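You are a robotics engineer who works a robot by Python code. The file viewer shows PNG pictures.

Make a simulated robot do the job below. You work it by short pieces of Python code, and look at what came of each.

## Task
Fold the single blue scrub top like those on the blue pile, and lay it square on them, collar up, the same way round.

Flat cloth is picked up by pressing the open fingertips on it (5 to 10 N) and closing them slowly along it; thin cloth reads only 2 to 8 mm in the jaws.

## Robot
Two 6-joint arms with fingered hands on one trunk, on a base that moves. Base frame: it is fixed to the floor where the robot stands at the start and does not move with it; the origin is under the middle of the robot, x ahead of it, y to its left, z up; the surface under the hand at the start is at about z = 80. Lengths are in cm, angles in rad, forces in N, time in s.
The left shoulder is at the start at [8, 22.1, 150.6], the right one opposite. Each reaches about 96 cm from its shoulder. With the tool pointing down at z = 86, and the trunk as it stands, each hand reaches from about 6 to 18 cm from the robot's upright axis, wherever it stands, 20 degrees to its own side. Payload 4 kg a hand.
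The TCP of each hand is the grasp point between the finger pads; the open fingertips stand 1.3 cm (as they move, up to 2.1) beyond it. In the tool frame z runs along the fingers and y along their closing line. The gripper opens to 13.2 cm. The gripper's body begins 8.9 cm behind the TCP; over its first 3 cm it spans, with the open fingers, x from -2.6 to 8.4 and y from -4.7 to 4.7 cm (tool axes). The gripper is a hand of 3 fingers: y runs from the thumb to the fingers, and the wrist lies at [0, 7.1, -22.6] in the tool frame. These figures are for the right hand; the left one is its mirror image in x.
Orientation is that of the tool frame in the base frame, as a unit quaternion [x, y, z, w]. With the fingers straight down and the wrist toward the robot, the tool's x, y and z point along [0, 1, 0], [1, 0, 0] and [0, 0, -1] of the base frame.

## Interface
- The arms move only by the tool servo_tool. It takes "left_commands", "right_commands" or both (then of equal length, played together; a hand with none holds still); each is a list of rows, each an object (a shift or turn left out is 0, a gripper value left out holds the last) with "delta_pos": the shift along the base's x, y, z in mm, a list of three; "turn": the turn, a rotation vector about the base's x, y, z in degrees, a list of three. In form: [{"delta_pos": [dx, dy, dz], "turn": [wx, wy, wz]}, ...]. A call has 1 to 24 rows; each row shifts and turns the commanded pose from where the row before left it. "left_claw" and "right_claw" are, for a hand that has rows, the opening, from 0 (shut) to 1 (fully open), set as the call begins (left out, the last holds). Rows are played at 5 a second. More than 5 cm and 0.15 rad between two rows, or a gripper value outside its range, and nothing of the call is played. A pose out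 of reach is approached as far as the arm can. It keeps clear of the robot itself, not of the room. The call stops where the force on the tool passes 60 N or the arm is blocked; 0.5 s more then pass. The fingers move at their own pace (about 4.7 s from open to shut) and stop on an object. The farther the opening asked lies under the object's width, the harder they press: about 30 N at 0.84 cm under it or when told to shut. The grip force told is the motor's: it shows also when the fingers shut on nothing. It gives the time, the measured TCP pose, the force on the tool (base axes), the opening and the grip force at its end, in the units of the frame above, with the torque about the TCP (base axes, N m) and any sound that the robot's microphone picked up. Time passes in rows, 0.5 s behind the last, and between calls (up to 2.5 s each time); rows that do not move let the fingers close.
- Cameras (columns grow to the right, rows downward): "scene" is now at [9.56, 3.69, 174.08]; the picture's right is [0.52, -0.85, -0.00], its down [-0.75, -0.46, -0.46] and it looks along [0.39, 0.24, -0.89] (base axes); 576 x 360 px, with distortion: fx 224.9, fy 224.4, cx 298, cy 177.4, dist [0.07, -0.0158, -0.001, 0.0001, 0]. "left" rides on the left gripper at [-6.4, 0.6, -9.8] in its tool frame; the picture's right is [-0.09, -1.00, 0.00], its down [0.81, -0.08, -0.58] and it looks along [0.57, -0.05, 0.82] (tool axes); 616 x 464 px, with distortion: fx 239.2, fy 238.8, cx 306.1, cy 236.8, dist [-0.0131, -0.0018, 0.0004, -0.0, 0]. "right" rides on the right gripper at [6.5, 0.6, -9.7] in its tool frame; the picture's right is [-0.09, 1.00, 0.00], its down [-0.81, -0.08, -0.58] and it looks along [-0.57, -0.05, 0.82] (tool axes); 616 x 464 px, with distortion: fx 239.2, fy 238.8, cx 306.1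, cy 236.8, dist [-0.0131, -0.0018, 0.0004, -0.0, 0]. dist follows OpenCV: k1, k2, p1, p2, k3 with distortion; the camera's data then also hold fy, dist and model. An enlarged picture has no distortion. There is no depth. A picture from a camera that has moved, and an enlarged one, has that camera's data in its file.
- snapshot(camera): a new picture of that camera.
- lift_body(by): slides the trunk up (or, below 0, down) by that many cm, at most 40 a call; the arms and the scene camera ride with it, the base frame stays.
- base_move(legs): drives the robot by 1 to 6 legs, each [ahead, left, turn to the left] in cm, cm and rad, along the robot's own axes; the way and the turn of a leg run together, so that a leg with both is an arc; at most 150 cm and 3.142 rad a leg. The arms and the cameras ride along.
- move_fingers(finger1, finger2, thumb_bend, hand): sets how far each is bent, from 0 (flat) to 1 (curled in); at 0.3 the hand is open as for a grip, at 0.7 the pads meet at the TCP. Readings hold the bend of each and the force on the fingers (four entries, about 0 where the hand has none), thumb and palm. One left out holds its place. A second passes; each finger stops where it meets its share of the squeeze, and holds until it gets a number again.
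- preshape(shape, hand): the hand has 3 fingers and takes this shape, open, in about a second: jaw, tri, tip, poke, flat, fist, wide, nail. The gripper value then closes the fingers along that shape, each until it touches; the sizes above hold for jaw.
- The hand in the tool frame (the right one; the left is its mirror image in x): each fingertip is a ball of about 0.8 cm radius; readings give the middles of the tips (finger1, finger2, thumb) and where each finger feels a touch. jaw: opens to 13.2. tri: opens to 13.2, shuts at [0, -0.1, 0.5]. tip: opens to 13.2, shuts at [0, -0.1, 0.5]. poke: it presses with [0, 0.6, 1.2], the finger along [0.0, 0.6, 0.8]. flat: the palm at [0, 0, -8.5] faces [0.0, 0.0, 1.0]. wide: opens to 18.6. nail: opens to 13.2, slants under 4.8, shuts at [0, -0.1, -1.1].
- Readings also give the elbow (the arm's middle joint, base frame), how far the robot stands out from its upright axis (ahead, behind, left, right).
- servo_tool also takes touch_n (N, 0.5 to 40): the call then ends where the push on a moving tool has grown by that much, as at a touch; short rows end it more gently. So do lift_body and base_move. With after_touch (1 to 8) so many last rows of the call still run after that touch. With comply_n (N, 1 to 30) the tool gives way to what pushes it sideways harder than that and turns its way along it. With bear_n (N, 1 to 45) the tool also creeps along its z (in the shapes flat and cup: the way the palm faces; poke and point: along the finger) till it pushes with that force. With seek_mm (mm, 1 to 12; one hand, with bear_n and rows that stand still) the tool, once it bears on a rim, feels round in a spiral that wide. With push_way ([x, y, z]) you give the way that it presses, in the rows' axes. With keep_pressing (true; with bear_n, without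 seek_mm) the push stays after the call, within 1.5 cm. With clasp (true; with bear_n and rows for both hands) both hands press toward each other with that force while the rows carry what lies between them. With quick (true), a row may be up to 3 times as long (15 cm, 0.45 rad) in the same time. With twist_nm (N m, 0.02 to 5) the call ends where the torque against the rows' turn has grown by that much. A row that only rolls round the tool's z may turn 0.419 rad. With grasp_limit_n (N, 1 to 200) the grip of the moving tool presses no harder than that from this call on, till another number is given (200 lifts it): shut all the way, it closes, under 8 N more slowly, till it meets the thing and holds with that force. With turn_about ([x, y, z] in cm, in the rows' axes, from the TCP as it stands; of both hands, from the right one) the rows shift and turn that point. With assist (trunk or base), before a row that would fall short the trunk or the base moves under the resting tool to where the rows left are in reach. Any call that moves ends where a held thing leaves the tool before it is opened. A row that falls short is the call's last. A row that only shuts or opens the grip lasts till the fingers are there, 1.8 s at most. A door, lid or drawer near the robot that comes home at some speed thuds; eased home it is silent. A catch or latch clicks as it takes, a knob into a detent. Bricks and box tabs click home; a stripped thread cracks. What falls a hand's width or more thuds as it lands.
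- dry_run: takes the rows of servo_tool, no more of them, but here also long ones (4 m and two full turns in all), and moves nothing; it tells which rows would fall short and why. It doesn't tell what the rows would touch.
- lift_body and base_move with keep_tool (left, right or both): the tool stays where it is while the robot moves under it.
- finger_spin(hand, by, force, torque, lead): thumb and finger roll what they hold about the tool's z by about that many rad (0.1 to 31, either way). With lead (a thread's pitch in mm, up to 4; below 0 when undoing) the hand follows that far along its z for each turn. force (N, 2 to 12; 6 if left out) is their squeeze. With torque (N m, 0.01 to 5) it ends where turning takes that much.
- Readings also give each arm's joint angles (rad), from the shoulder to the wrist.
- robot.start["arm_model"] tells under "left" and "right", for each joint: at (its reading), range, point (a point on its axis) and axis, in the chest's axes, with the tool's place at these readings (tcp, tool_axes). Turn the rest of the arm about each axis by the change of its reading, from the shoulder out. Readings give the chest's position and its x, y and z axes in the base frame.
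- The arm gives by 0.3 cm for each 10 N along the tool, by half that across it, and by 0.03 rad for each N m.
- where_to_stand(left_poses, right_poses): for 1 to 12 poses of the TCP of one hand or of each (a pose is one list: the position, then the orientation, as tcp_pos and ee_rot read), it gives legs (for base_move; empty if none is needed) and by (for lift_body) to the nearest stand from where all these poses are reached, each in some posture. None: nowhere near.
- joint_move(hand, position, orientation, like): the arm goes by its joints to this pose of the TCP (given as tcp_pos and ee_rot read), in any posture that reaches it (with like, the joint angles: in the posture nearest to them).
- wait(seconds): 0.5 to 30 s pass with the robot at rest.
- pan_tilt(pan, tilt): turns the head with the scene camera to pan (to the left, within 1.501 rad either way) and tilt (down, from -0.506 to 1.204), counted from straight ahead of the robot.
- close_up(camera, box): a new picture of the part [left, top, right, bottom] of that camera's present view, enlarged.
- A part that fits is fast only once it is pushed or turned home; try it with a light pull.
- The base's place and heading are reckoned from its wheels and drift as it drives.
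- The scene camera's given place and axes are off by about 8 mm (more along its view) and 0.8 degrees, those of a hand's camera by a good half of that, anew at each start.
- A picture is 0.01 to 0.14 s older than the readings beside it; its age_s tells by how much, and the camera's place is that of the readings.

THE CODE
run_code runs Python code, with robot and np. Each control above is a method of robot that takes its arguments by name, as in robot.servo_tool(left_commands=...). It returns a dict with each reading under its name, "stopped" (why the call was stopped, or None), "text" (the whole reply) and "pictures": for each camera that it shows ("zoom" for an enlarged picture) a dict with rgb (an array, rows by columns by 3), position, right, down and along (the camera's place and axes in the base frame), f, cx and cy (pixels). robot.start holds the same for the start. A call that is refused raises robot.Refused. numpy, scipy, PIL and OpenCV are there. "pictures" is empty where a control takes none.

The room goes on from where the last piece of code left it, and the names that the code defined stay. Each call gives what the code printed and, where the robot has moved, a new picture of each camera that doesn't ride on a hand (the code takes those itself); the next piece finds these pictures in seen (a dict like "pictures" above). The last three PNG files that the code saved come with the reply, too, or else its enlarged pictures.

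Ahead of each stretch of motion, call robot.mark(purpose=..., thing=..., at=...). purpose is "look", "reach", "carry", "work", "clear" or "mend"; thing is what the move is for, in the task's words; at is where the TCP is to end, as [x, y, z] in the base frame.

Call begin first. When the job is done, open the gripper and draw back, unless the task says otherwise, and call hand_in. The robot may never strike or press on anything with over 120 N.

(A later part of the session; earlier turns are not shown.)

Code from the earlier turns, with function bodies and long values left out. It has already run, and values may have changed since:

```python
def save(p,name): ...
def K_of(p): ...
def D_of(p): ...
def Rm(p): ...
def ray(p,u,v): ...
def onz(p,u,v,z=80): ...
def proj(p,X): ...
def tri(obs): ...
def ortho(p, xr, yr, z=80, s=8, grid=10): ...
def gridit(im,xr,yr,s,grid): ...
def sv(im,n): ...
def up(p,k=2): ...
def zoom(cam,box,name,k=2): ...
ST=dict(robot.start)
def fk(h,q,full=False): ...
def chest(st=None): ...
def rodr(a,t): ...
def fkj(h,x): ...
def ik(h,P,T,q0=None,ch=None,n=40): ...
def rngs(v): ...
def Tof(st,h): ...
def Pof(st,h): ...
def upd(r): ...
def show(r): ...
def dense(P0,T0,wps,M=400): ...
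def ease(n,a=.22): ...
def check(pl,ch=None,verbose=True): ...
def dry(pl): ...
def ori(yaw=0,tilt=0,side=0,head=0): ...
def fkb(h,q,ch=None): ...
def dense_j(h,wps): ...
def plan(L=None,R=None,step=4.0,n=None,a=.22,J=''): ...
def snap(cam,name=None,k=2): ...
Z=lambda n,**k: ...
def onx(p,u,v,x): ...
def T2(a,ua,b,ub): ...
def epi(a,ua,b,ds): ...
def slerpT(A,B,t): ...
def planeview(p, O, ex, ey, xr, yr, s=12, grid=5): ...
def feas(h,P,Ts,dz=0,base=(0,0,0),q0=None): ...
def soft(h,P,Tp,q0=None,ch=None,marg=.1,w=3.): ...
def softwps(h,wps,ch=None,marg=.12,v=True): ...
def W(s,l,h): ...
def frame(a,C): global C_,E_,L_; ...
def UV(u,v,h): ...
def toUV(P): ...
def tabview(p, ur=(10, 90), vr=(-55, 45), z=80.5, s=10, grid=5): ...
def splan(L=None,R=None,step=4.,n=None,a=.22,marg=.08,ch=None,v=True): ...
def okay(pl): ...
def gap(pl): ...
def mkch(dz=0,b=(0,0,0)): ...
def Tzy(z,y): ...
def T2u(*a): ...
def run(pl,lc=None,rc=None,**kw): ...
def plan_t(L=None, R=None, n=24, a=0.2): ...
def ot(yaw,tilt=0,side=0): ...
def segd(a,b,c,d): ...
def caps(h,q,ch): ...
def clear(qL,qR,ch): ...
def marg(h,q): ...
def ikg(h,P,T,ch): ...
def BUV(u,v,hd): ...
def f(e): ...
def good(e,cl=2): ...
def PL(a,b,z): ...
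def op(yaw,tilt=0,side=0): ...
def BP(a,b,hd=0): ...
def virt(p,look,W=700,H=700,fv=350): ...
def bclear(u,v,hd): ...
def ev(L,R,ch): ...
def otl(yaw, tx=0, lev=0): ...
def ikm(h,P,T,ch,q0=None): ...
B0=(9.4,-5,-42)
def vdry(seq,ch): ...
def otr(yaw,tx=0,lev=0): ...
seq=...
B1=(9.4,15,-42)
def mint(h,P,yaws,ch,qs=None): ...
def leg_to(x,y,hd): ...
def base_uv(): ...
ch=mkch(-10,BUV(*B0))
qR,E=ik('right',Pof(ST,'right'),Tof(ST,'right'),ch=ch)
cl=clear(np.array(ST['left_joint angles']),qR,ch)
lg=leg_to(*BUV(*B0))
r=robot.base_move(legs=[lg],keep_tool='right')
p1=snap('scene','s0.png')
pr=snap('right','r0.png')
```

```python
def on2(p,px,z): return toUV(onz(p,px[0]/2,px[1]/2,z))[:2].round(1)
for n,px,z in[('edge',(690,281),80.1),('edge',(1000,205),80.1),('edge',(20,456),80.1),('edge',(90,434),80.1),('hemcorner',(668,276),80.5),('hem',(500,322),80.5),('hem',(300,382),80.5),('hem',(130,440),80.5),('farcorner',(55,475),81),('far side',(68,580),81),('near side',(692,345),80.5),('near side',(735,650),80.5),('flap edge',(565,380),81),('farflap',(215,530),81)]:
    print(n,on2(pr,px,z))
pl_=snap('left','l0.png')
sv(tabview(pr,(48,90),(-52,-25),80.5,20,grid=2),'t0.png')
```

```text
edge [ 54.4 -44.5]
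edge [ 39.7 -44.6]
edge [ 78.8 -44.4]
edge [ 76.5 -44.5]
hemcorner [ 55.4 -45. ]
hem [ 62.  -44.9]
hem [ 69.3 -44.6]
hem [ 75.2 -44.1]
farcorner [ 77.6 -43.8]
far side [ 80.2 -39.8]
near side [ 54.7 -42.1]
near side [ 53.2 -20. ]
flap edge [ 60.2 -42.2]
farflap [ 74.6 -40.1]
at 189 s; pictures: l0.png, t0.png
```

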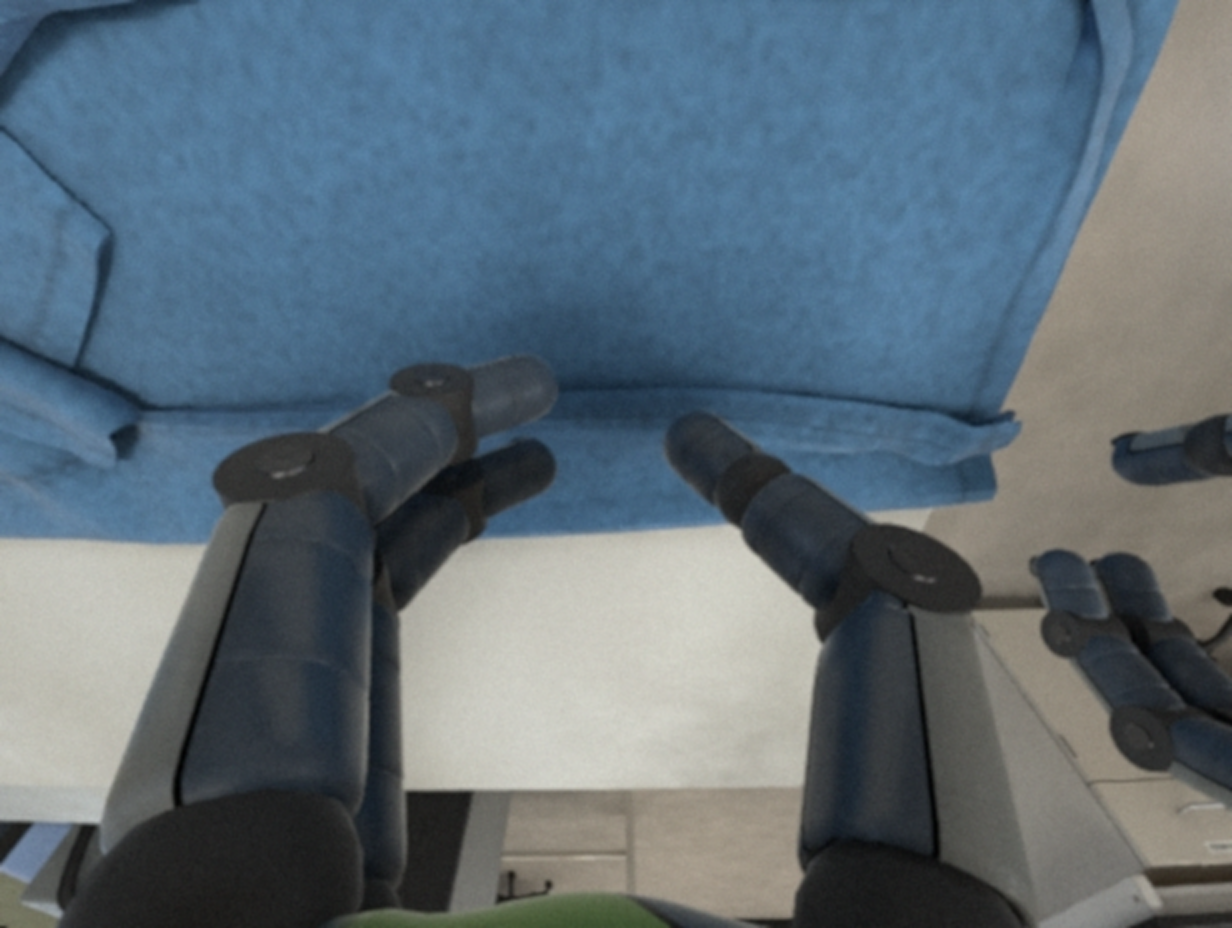

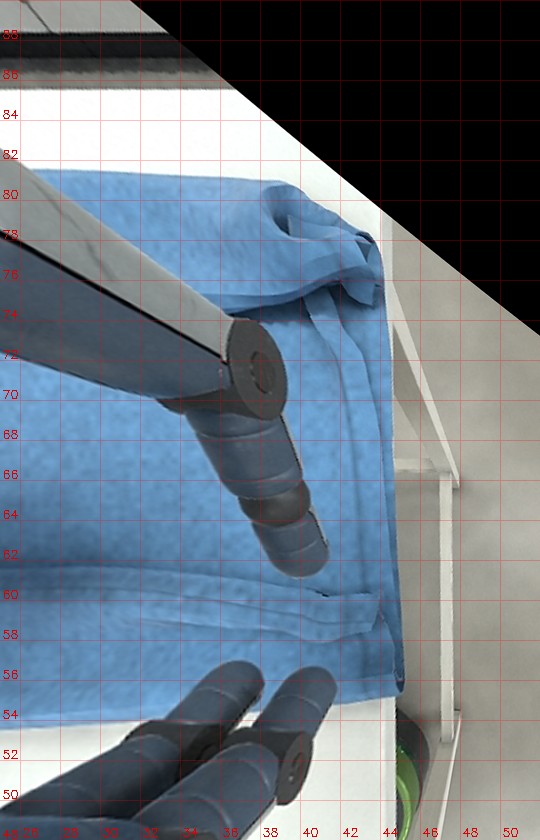

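```python
TL0=otl(97,10);TR0=otr(-98,10)
pl=plan(L=[(UV(74,-37,9),otl(93,7)),(UV(77.2,-41.8,5.5),TL0)],R=[(UV(58.5,-42.5,8),otr(-135,3)),(UV(57.6,-41.8,5.5),TR0)])
qs=check(pl);print(min(clear(a,b,chest()) for a,b in zip(qs['left'],qs['right'])))
if okay(pl):
    r=run(pl,lc=.22,rc=.22)
    pr=snap('right','r0.png');pl_=snap('left','l0.png')
    sv(np.hstack([tabview(pl_,(50,88),(-52,-28),80.6,20,grid=2),tabview(pr,(50,88),(-52,-28),80.6,20,grid=2)]),'t0.png')
```

```text
left rows 14 bad [] maxdq 0.10 qend [-0.06  0.65  0.    0.87  0.39 -0.9   2.26]
right rows 14 bad [] maxdq 0.15 qend [-0.33  0.52  0.    1.1   0.72 -1.63  1.3 ]
4.283960903349446
t 192.7 stopped None
  left [ 85.1 -21.6  85.5] z-ax [ 0.16  0.06 -0.98] y-ax [-0.36  0.93 -0.  ] F [0.8, 0.7, -0.2] w 2.81 gf 0.0
  right [ 66.1 -26.4  85.5] z-ax [ 0.17  0.02 -0.98] y-ax [ 0.11 -0.99 -0.  ] F [-0.6, 0.9, -0.3] w 2.73 gf 0.0
  UV [ 77.2 -41.8   5.5] [ 57.6 -41.8   5.5]
at 193 s; pictures: scene, r0.png, l0.png, t0.png
```

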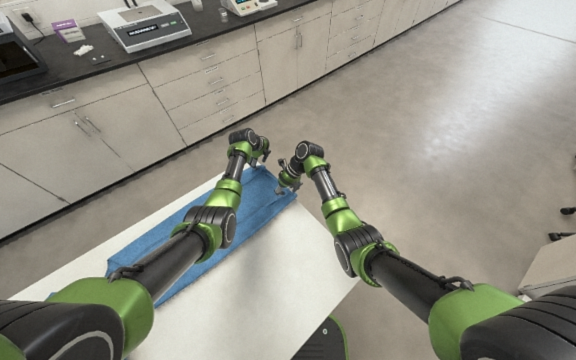

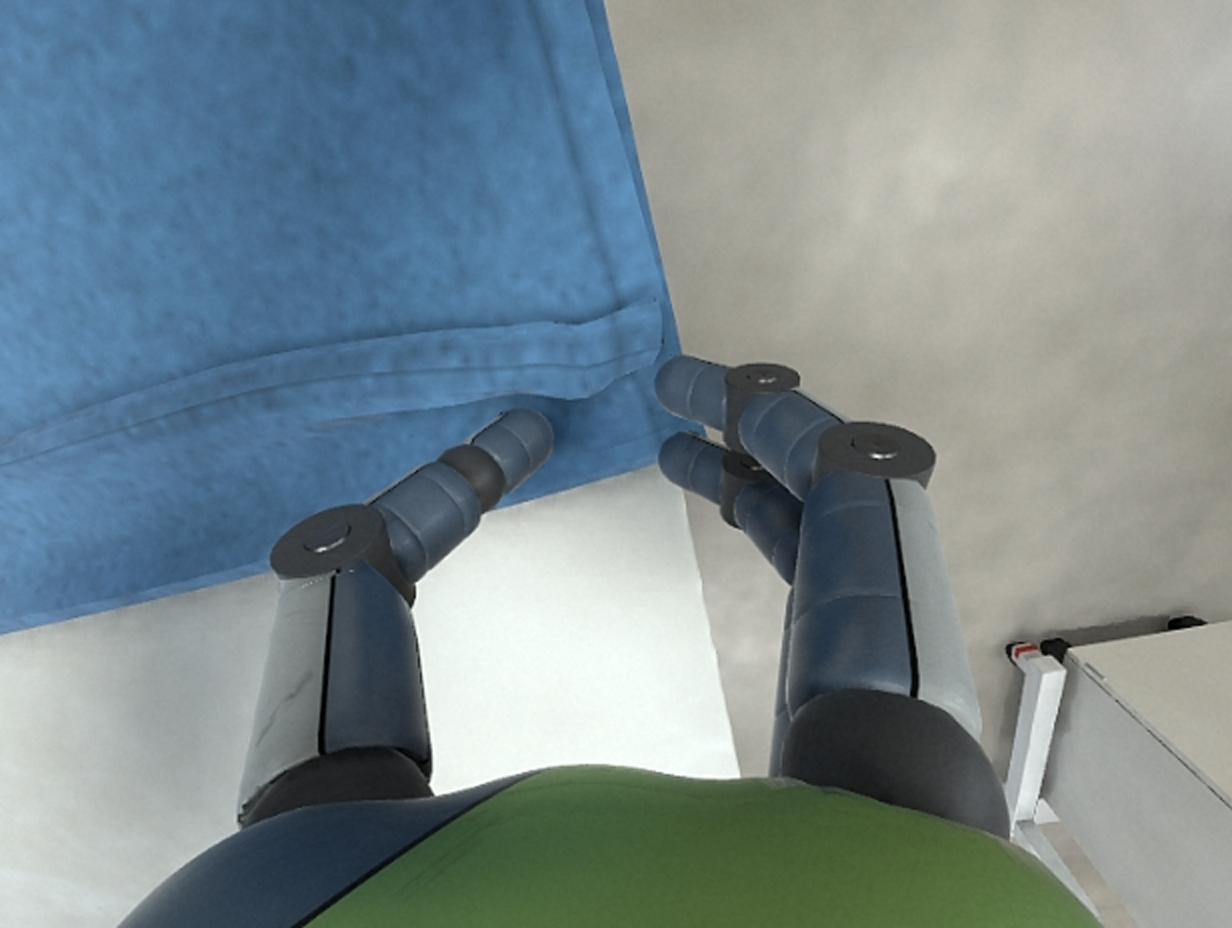

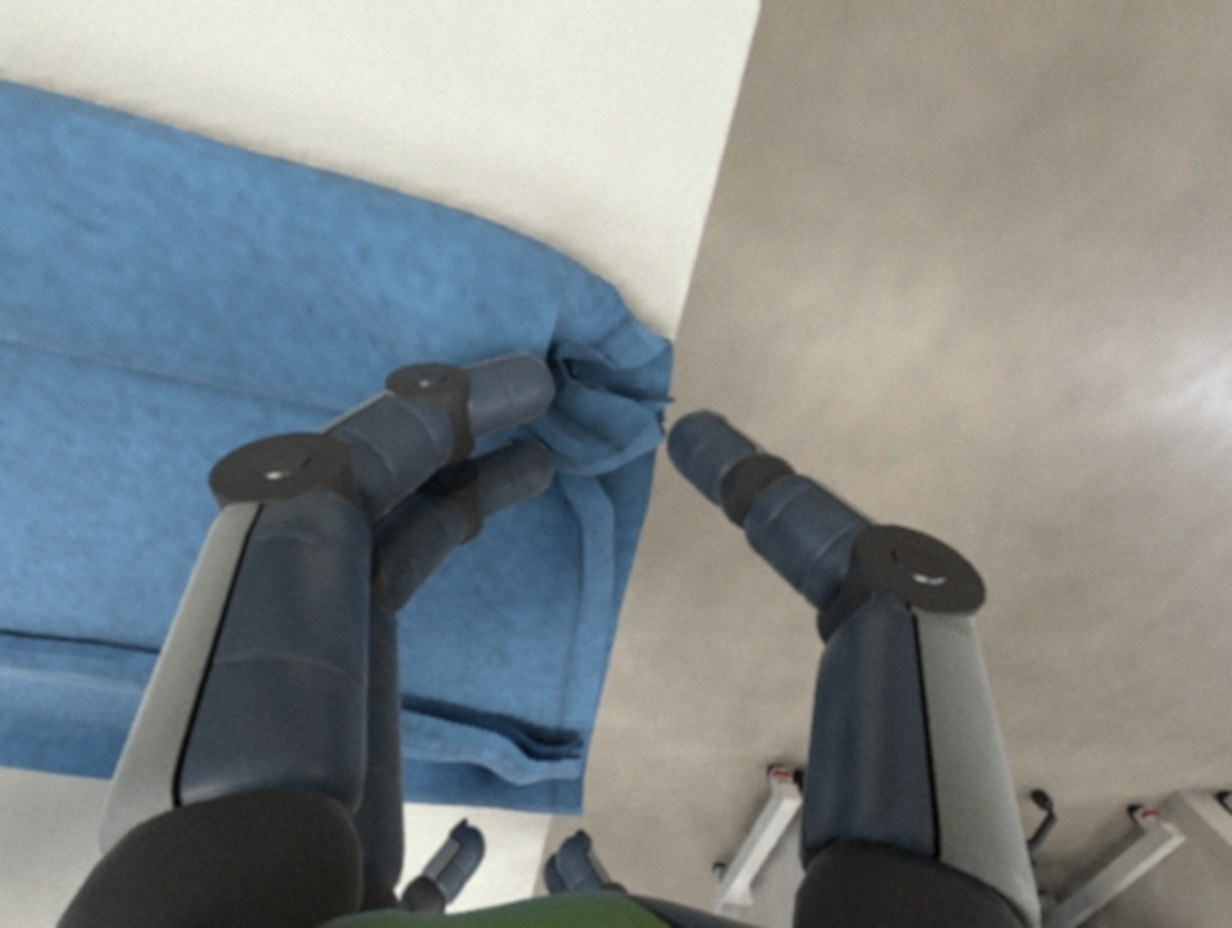

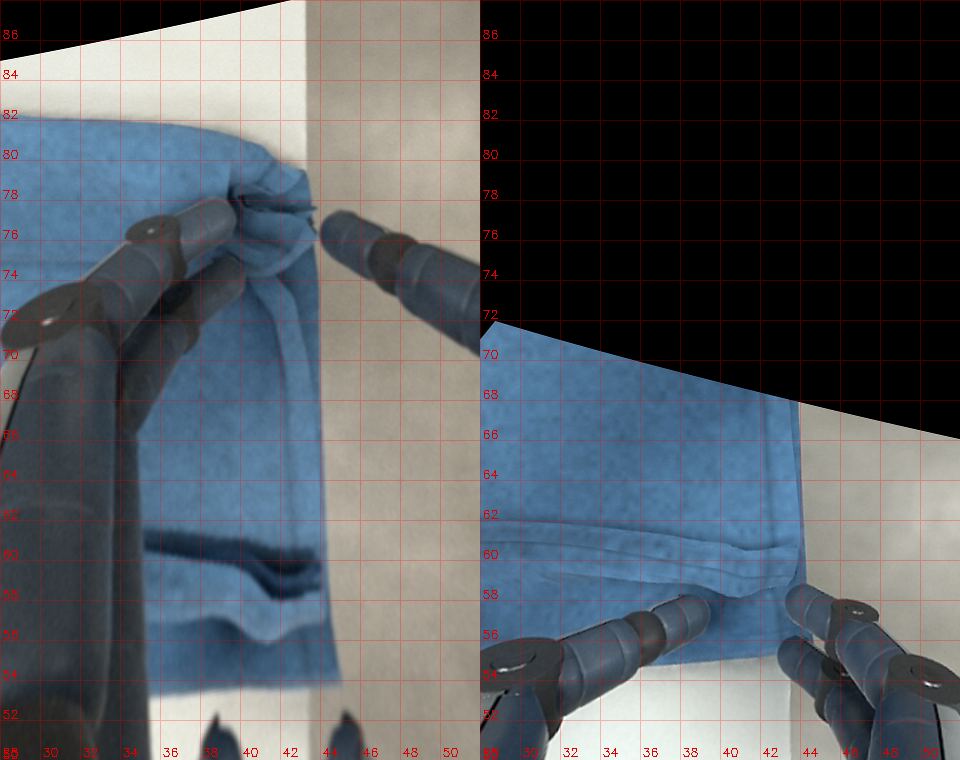

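```python
TL0=otl(95,7);TR0=otr(-95,5)
pl=plan(L=[(UV(77.6,-40.9,1.9),TL0)],R=[(UV(57.5,-40.95,1.9),TR0)],n=5)
qs=check(pl);print(min(clear(a,b,chest()) for a,b in zip(qs['left'],qs['right'])))
assert okay(pl)
r=run(pl,touch_n=8)
r=robot.servo_tool(left_commands=Z(4),right_commands=Z(4),bear_n=6);show(r)
print(r.get('left_finger forces'),r.get('right_finger forces'),r.get('left_touch'),r.get('right_touch'))
r=robot.servo_tool(left_commands=Z(7),right_commands=Z(7),left_claw=0,right_claw=0,bear_n=6);show(r)
print(r.get('left_finger forces'),r.get('right_finger forces'),toUV(Pof(ST,'left')),toUV(Pof(ST,'right')))
pr=snap('right','r0.png');pl_=snap('left','l0.png')
```

```text
left rows 5 bad [] maxdq 0.06 qend [-0.02  0.71  0.    0.66  0.52 -0.83  2.1 ]
right rows 5 bad [] maxdq 0.06 qend [-0.35  0.61  0.    0.85  0.69 -1.6   1.23]
4.871496878194351
t 194.8 stopped None
  left [ 85.3 -20.7  82.2] z-ax [ 0.11  0.04 -0.99] y-ax [-0.33  0.94 -0.  ] F [-0.2, 0.5, 4.8] w 2.86 gf 0.1
  right [ 65.8 -25.6  82. ] z-ax [ 0.08  0.01 -1.  ] y-ax [ 0.16 -0.99  0.  ] F [-0.6, 0.3, 1.8] w 2.73 gf 0.1
  UV [ 77.6 -41.    2.2] [ 57.5 -40.9   2. ]
t 196.3 stopped None
  left [ 85.3 -20.7  82.2] z-ax [ 0.11  0.04 -0.99] y-ax [-0.33  0.94 -0.  ] F [0.2, -0.2, 5.8] w 2.73 gf 0.1
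  right [ 65.8 -25.6  81.8] z-ax [ 0.08  0.01 -1.  ] y-ax [ 0.16 -0.99  0.  ] F [-1.5, 1.5, 5.0] w 2.94 gf 0.0
[0.1, 0.0, 0.1, 0.1, 0.0, 0.0] [0.0, 0.1, 0.1, 0.0, 0.0, 0.0] None None
t 199.6 stopped None
  left [ 85.4 -20.6  82. ] z-ax [ 0.11  0.04 -0.99] y-ax [-0.33  0.94 -0.  ] F [0.6, 2.2, 6.5] w 0.47 gf 29.9
  right [ 65.9 -25.6  81.8] z-ax [ 0.09  0.01 -1.  ] y-ax [ 0.16 -0.99  0.  ] F [0.1, -0.2, 5.5] w 0.0 gf 30.4
[0.0, 0.0, 0.1, 0.0, 0.0, 0.0] [0.0, 0.1, 0.1, 0.0, 0.0, 0.0] [ 77.72503536 -40.96829723   2.04      ] [ 57.61382086 -40.99570521   1.78      ]
at 200 s; pictures: scene, r0.png, l0.png
```

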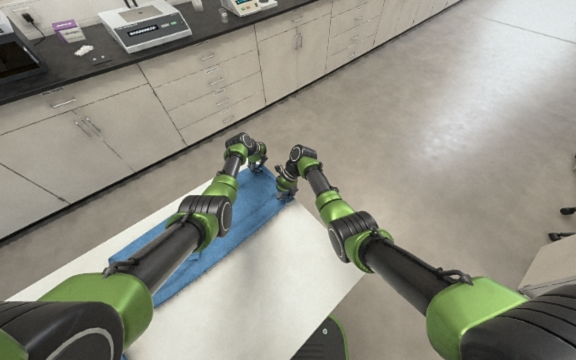

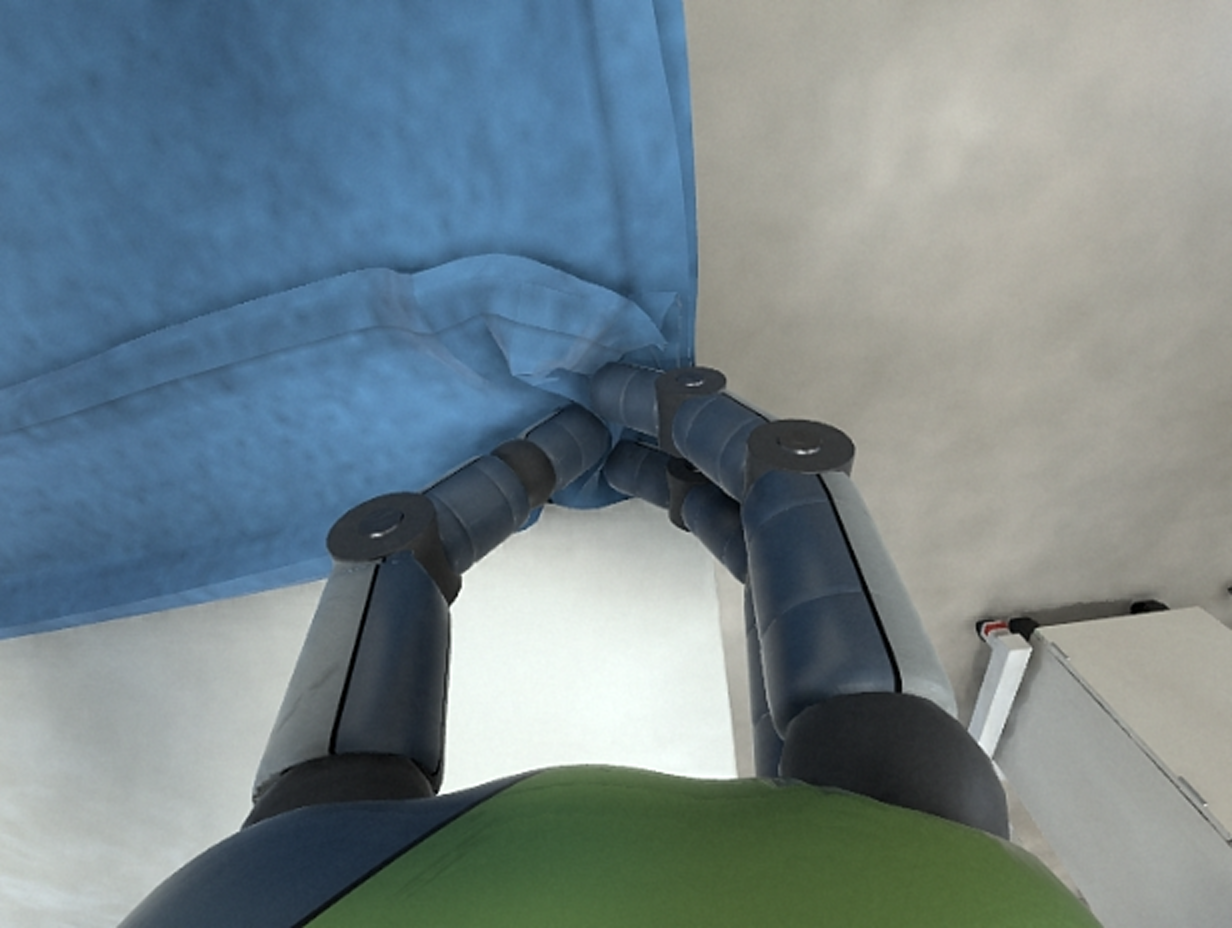

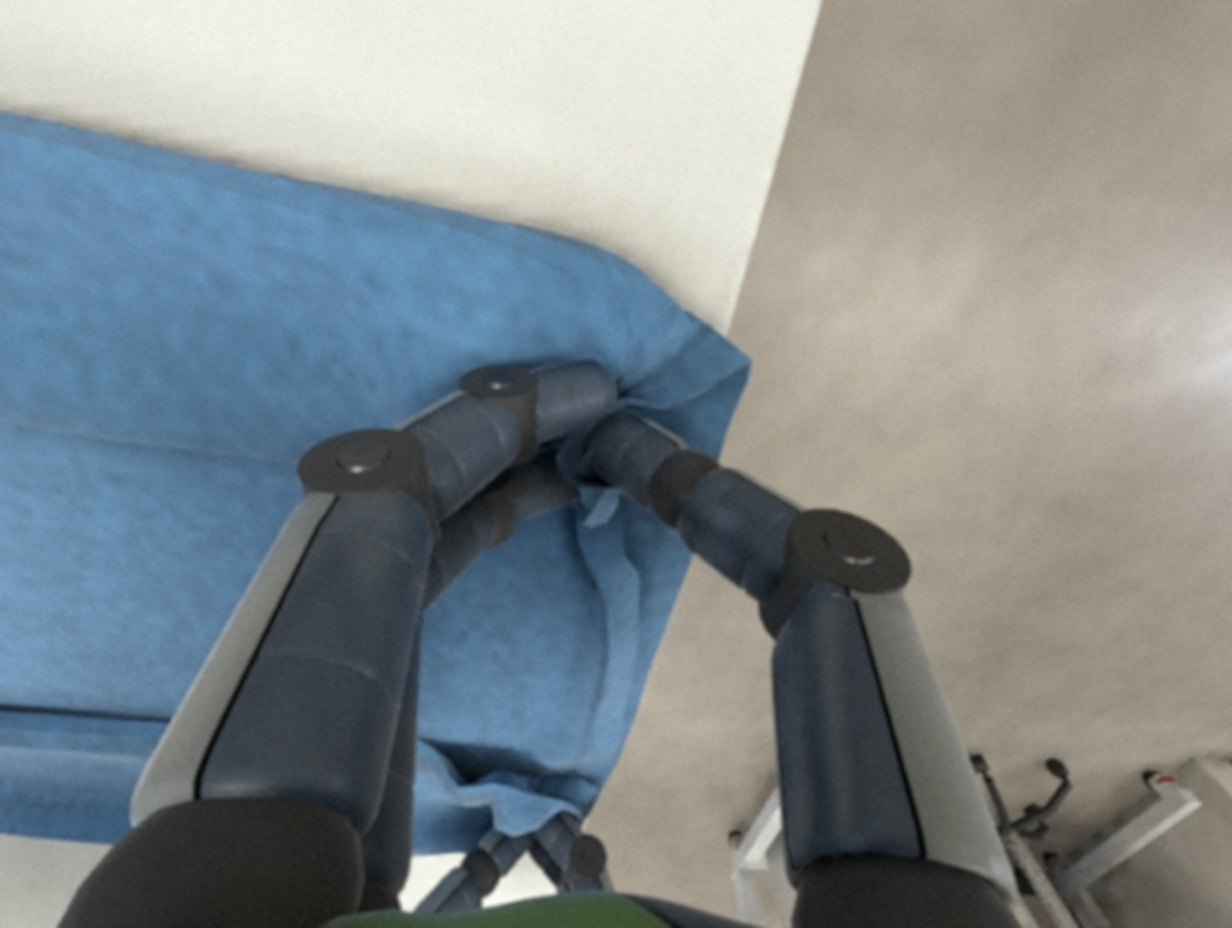

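```python
robot.mark(purpose='work',thing='blue scrub top: fold the hem up to the shoulders',at=[float(x) for x in UV(78,11,3)])
pl=plan_t(L=[(UV(77.7,-40.4,5),otl(95,9)),(UV(77.8,-38,13),otl(93,14))],R=[(UV(57.6,-40.4,5),otr(-96,10)),(UV(57.5,-38,13),otr(-99,22))],n=8)
qs=check(pl);assert okay(pl)
r=run(pl)
pr=snap('right','r0.png');pl_=snap('left','l0.png')
c=proj(snap('scene'),[UV(68,-35,7)])[0];zh=zoom('scene',[c[0]-56,c[1]-35,c[0]+56,c[1]+35],'zh.png')
```

```text
left rows 8 bad [] maxdq 0.11 qend [-0.01  0.54  0.    1.27  0.36 -1.17  2.23]
right rows 8 bad [] maxdq 0.13 qend [-0.38  0.35  0.    1.53  0.76 -1.63  1.4 ]
t 201.9 stopped None
  left [ 84.7 -17.8  92.7] z-ax [ 0.23  0.07 -0.97] y-ax [-0.3   0.95  0.  ] F [0.6, 0.5, 0.0] w 0.44 gf 29.8
  right [ 65.  -22.7  92.7] z-ax [ 0.37  0.03 -0.93] y-ax [ 0.09 -1.    0.  ] F [-1.1, 1.4, -1.8] w 0.0 gf 30.0
  UV [ 77.7 -38.   12.7] [ 57.4 -38.   12.7]
at 202 s; pictures: scene, r0.png, l0.png, zh.png
```

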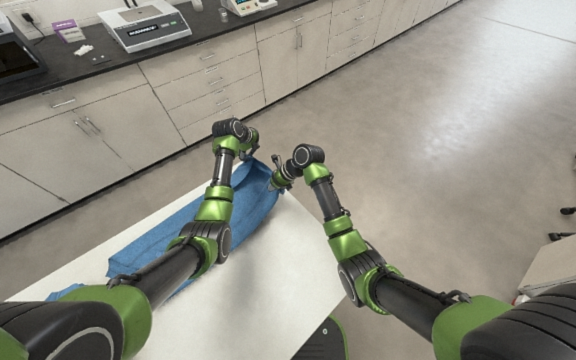

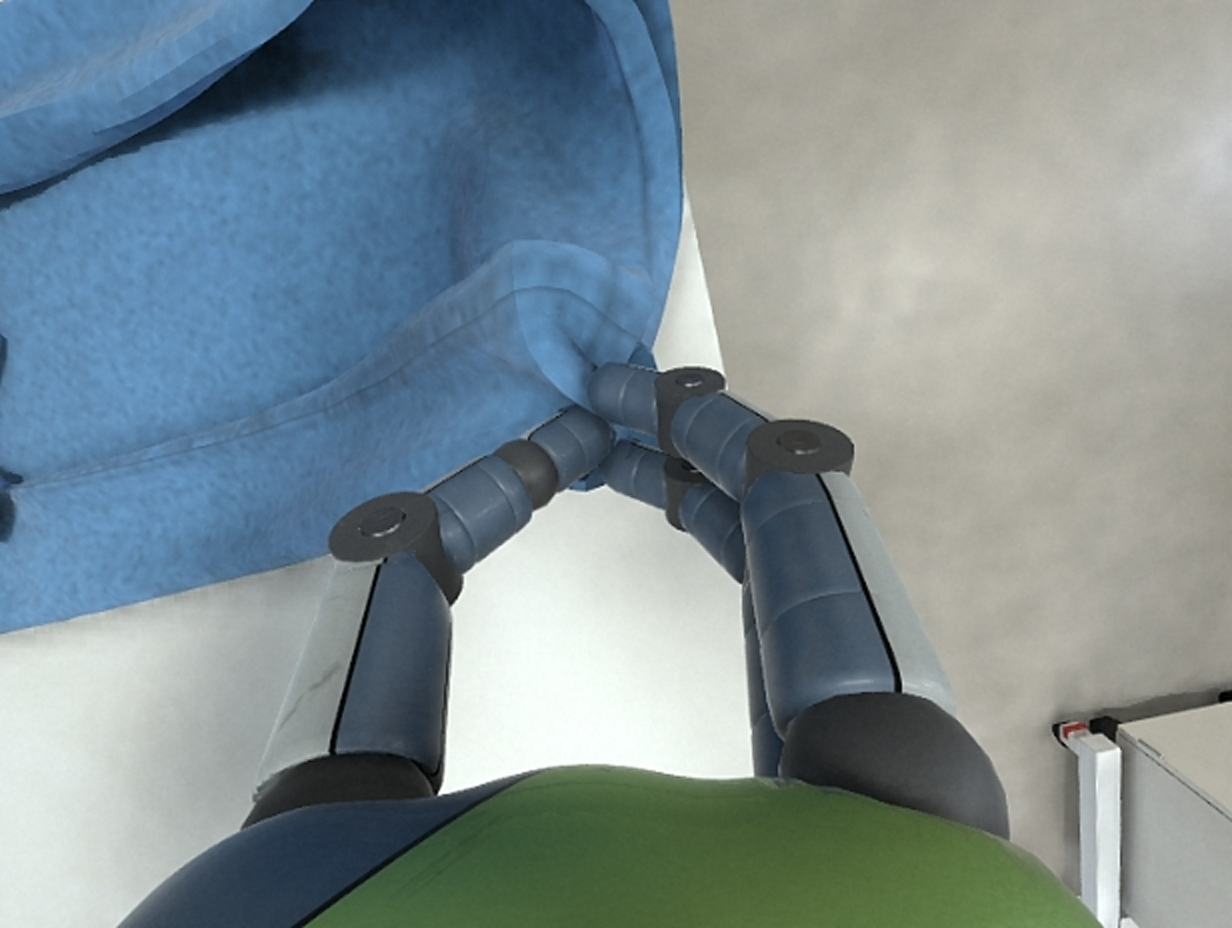

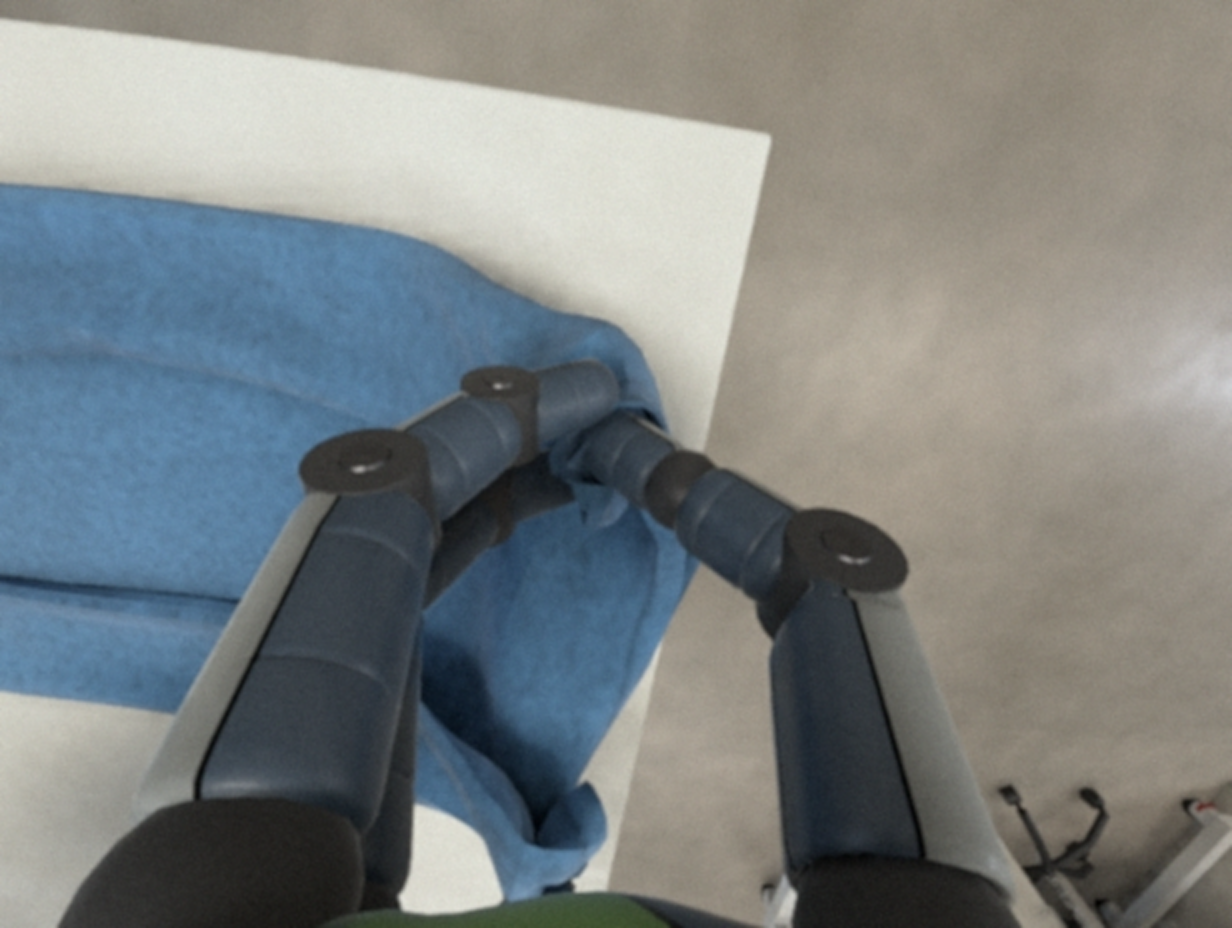

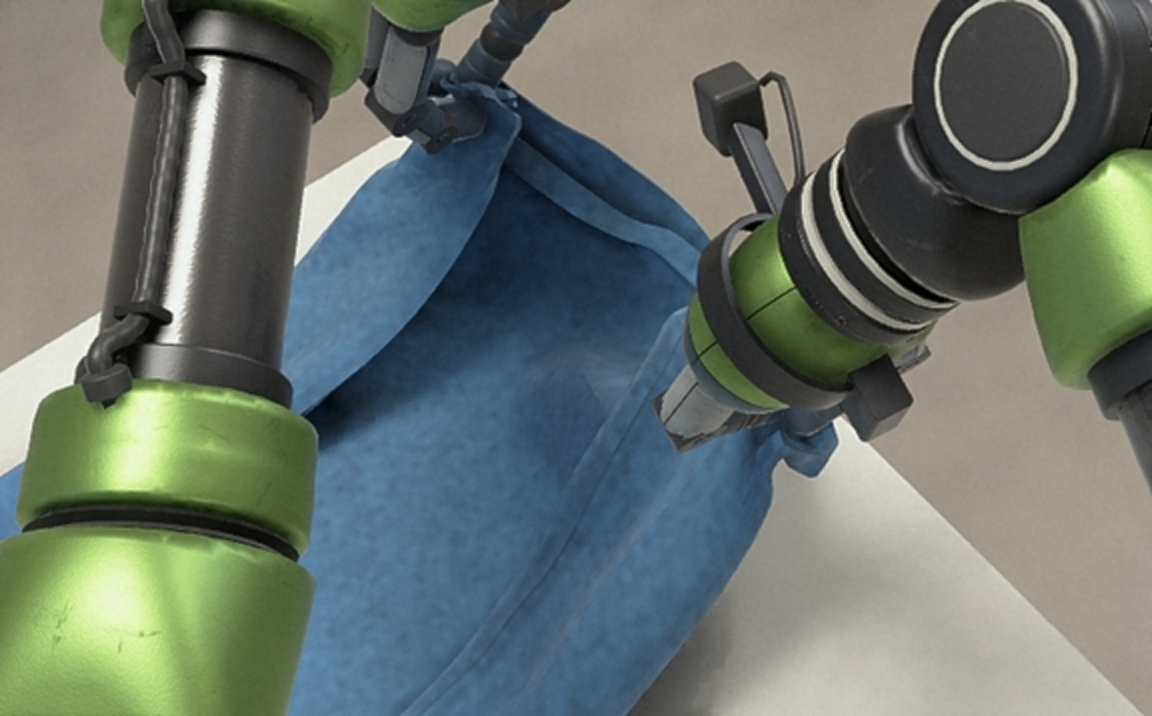

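```python
pl=plan_t(L=[(UV(79,-35.5,21),otl(92,19)),(UV(79.5,-32,28.5),otl(90,24))],R=[(UV(56.8,-35.5,21),otr(-100,29)),(UV(56.5,-32,28.5),otr(-100,35))],n=9)
qs=check(pl);assert okay(pl)
r=run(pl)
pr=snap('right','r0.png');pl_=snap('left','l0.png');p1=snap('scene','s0.png')
```

```text
left rows 9 bad [] maxdq 0.06 qend [ 0.06  0.54  0.    1.72  0.33 -1.52  2.18]
right rows 9 bad [] maxdq 0.07 qend [-0.49  0.32  0.    2.01  0.74 -1.71  1.63]
t 205.4 stopped None
  left [ 84.9 -11.5 108.5] z-ax [ 0.39  0.1  -0.92] y-ax [-0.24  0.97  0.  ] F [0.7, 0.1, -1.0] w 0.42 gf 29.6
  right [ 62.6 -17.2 108.5] z-ax [ 0.57  0.05 -0.82] y-ax [ 0.07 -1.   -0.  ] F [-1.4, 2.8, -2.8] w 0.0 gf 30.4
  UV [ 79.5 -32.   28.5] [ 56.5 -32.   28.5]
at 206 s; pictures: scene, r0.png, l0.png, s0.png
```

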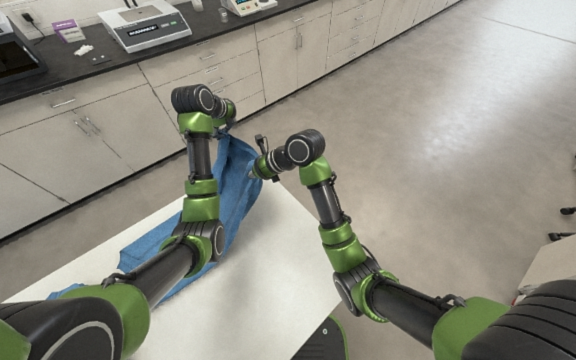

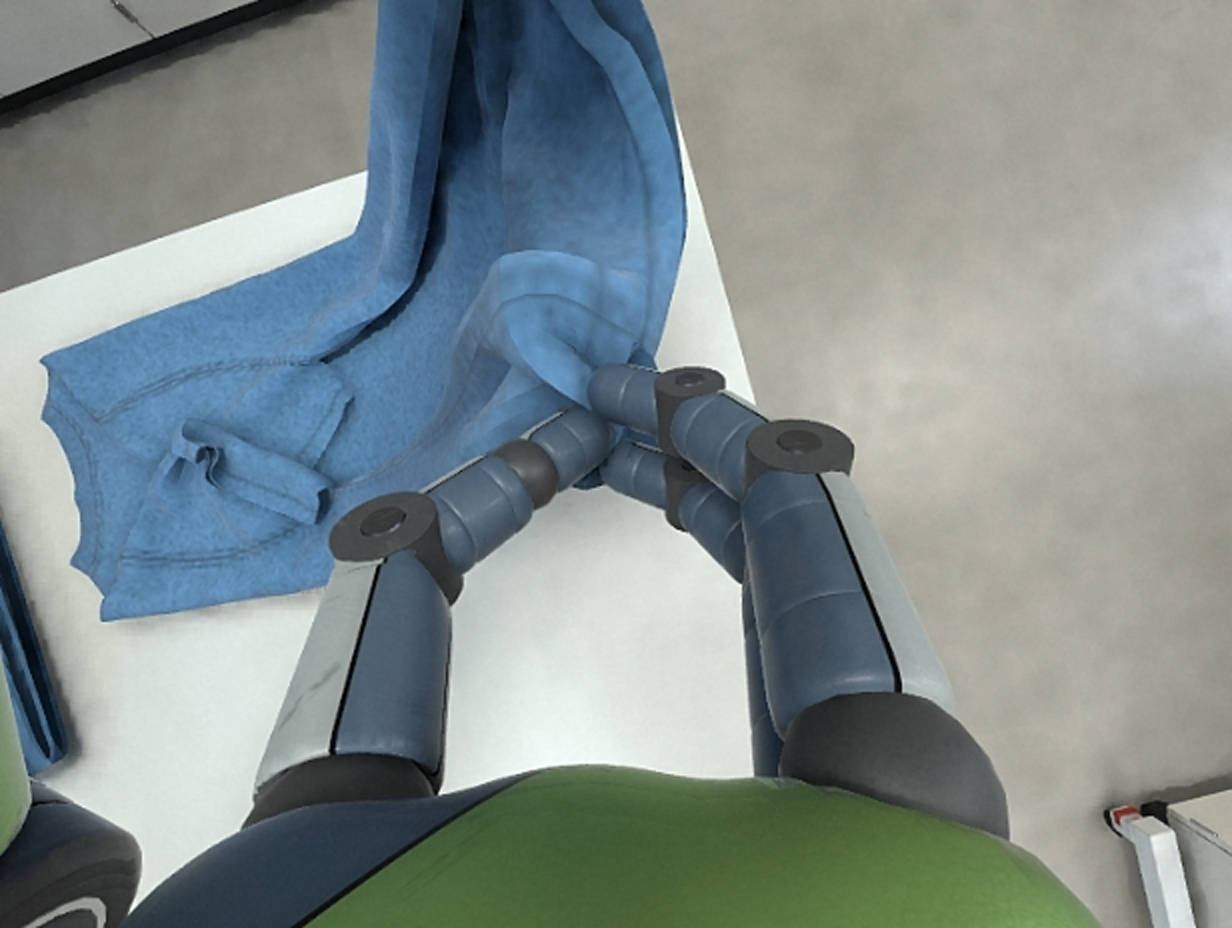

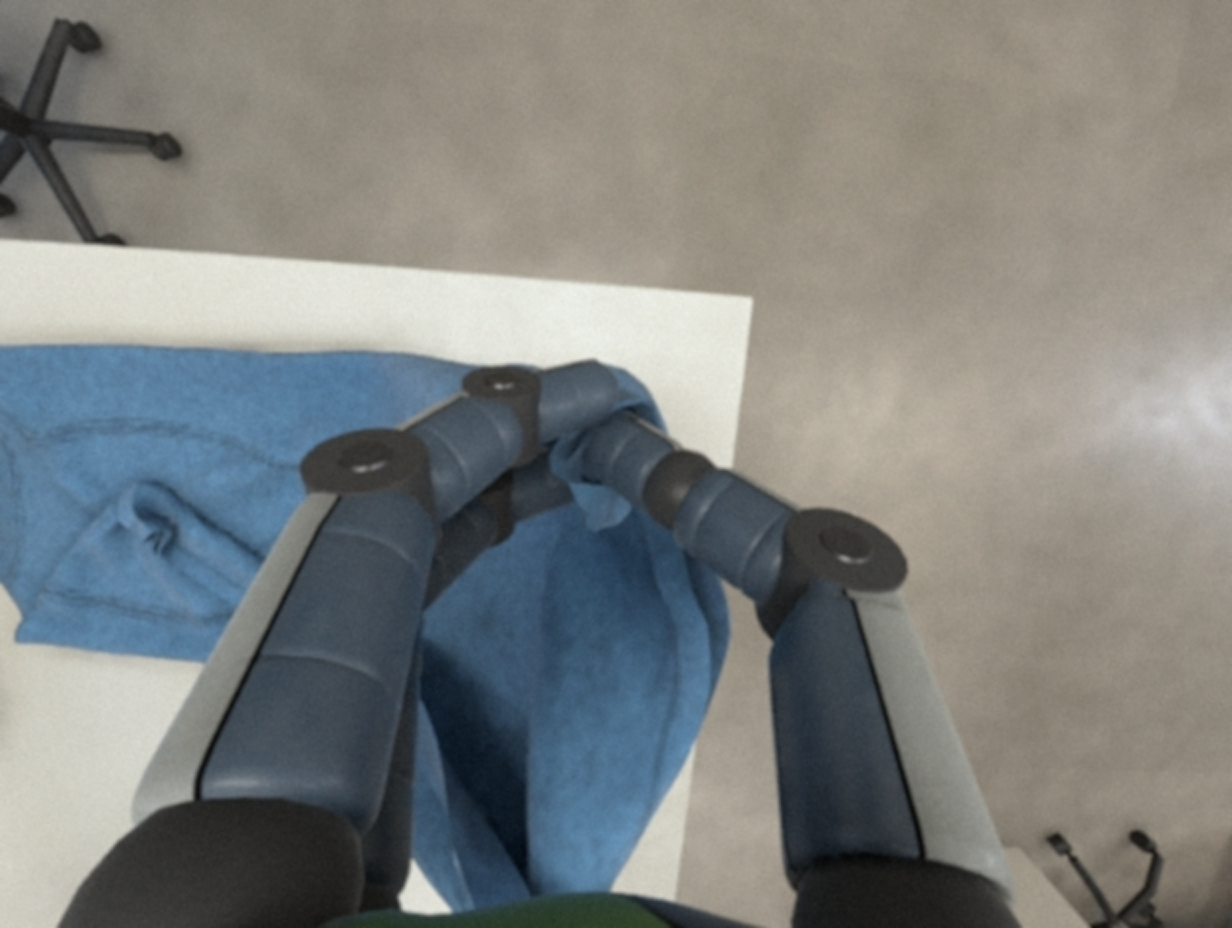

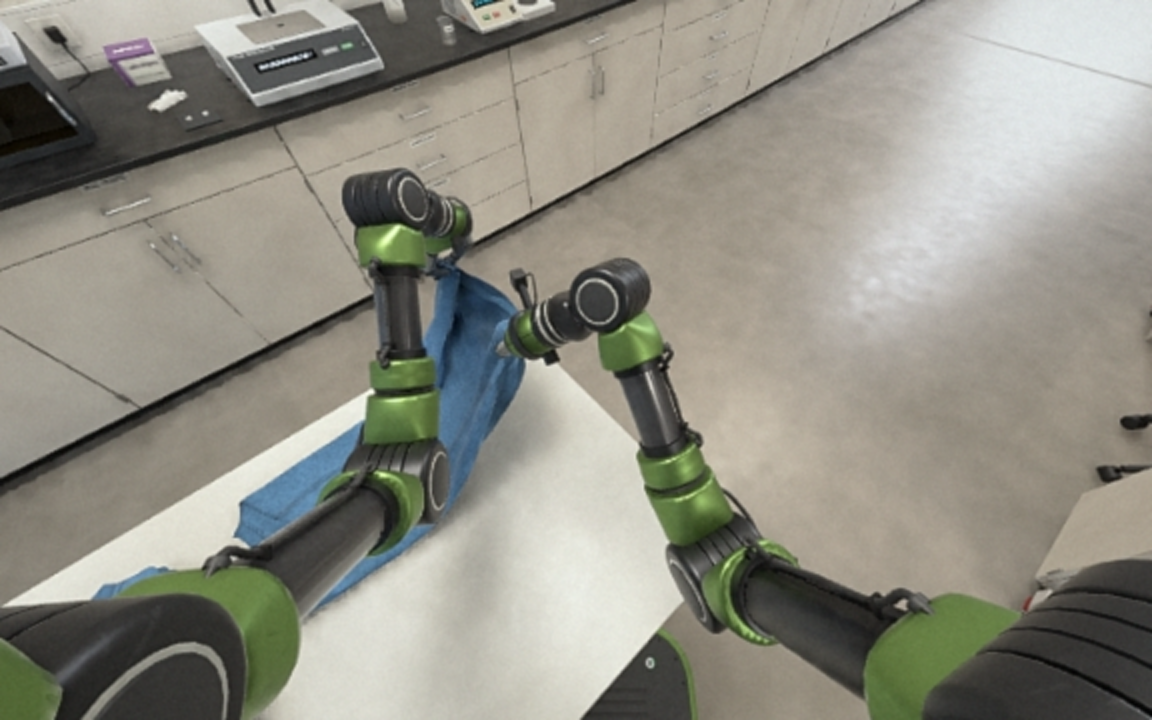

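```python
for n,px in[('far sh',(40,360)),('far col',(42,418)),('near col',(70,563)),('near sh',(103,620)),('far edge',(200,295)),('bend',(355,232)),('near edge',(320,587))]: print(n,on2(pr,px,80.5))
print('L near sh',on2(pl_,(17,641),80.5),'far edge',on2(pl_,(100,345),80.8),on2(pl_,(380,352),80.8))
print('scene far sh',on2(p1,(239,498),80.5),on2(p1,(234,535),80.5))
sv(np.hstack([tabview(pr,(45,90),(-30,30),80.6,10,grid=5),tabview(pl_,(45,90),(-30,30),80.6,10,grid=5)]),'t0.png')
c=proj(p1,[UV(68,-30,20)])[0];zh=zoom('scene',[c[0]-72,c[1]-45,c[0]+72,c[1]+45],'zh.png')
```

```text
far sh [79.5 17.8]
far col [74.3 18.9]
near col [60.8 19.5]
near sh [55.  17.7]
far edge [80.8  1. ]
bend [ 82.1 -14.1]
near edge [53.2 -3.3]
L near sh [54.1 18.5] far edge [80.7  7.5] [ 81.9 -14.3]
scene far sh [81.6 18.1] [75.4 20.7]
at 206 s; pictures: t0.png, zh.png
```

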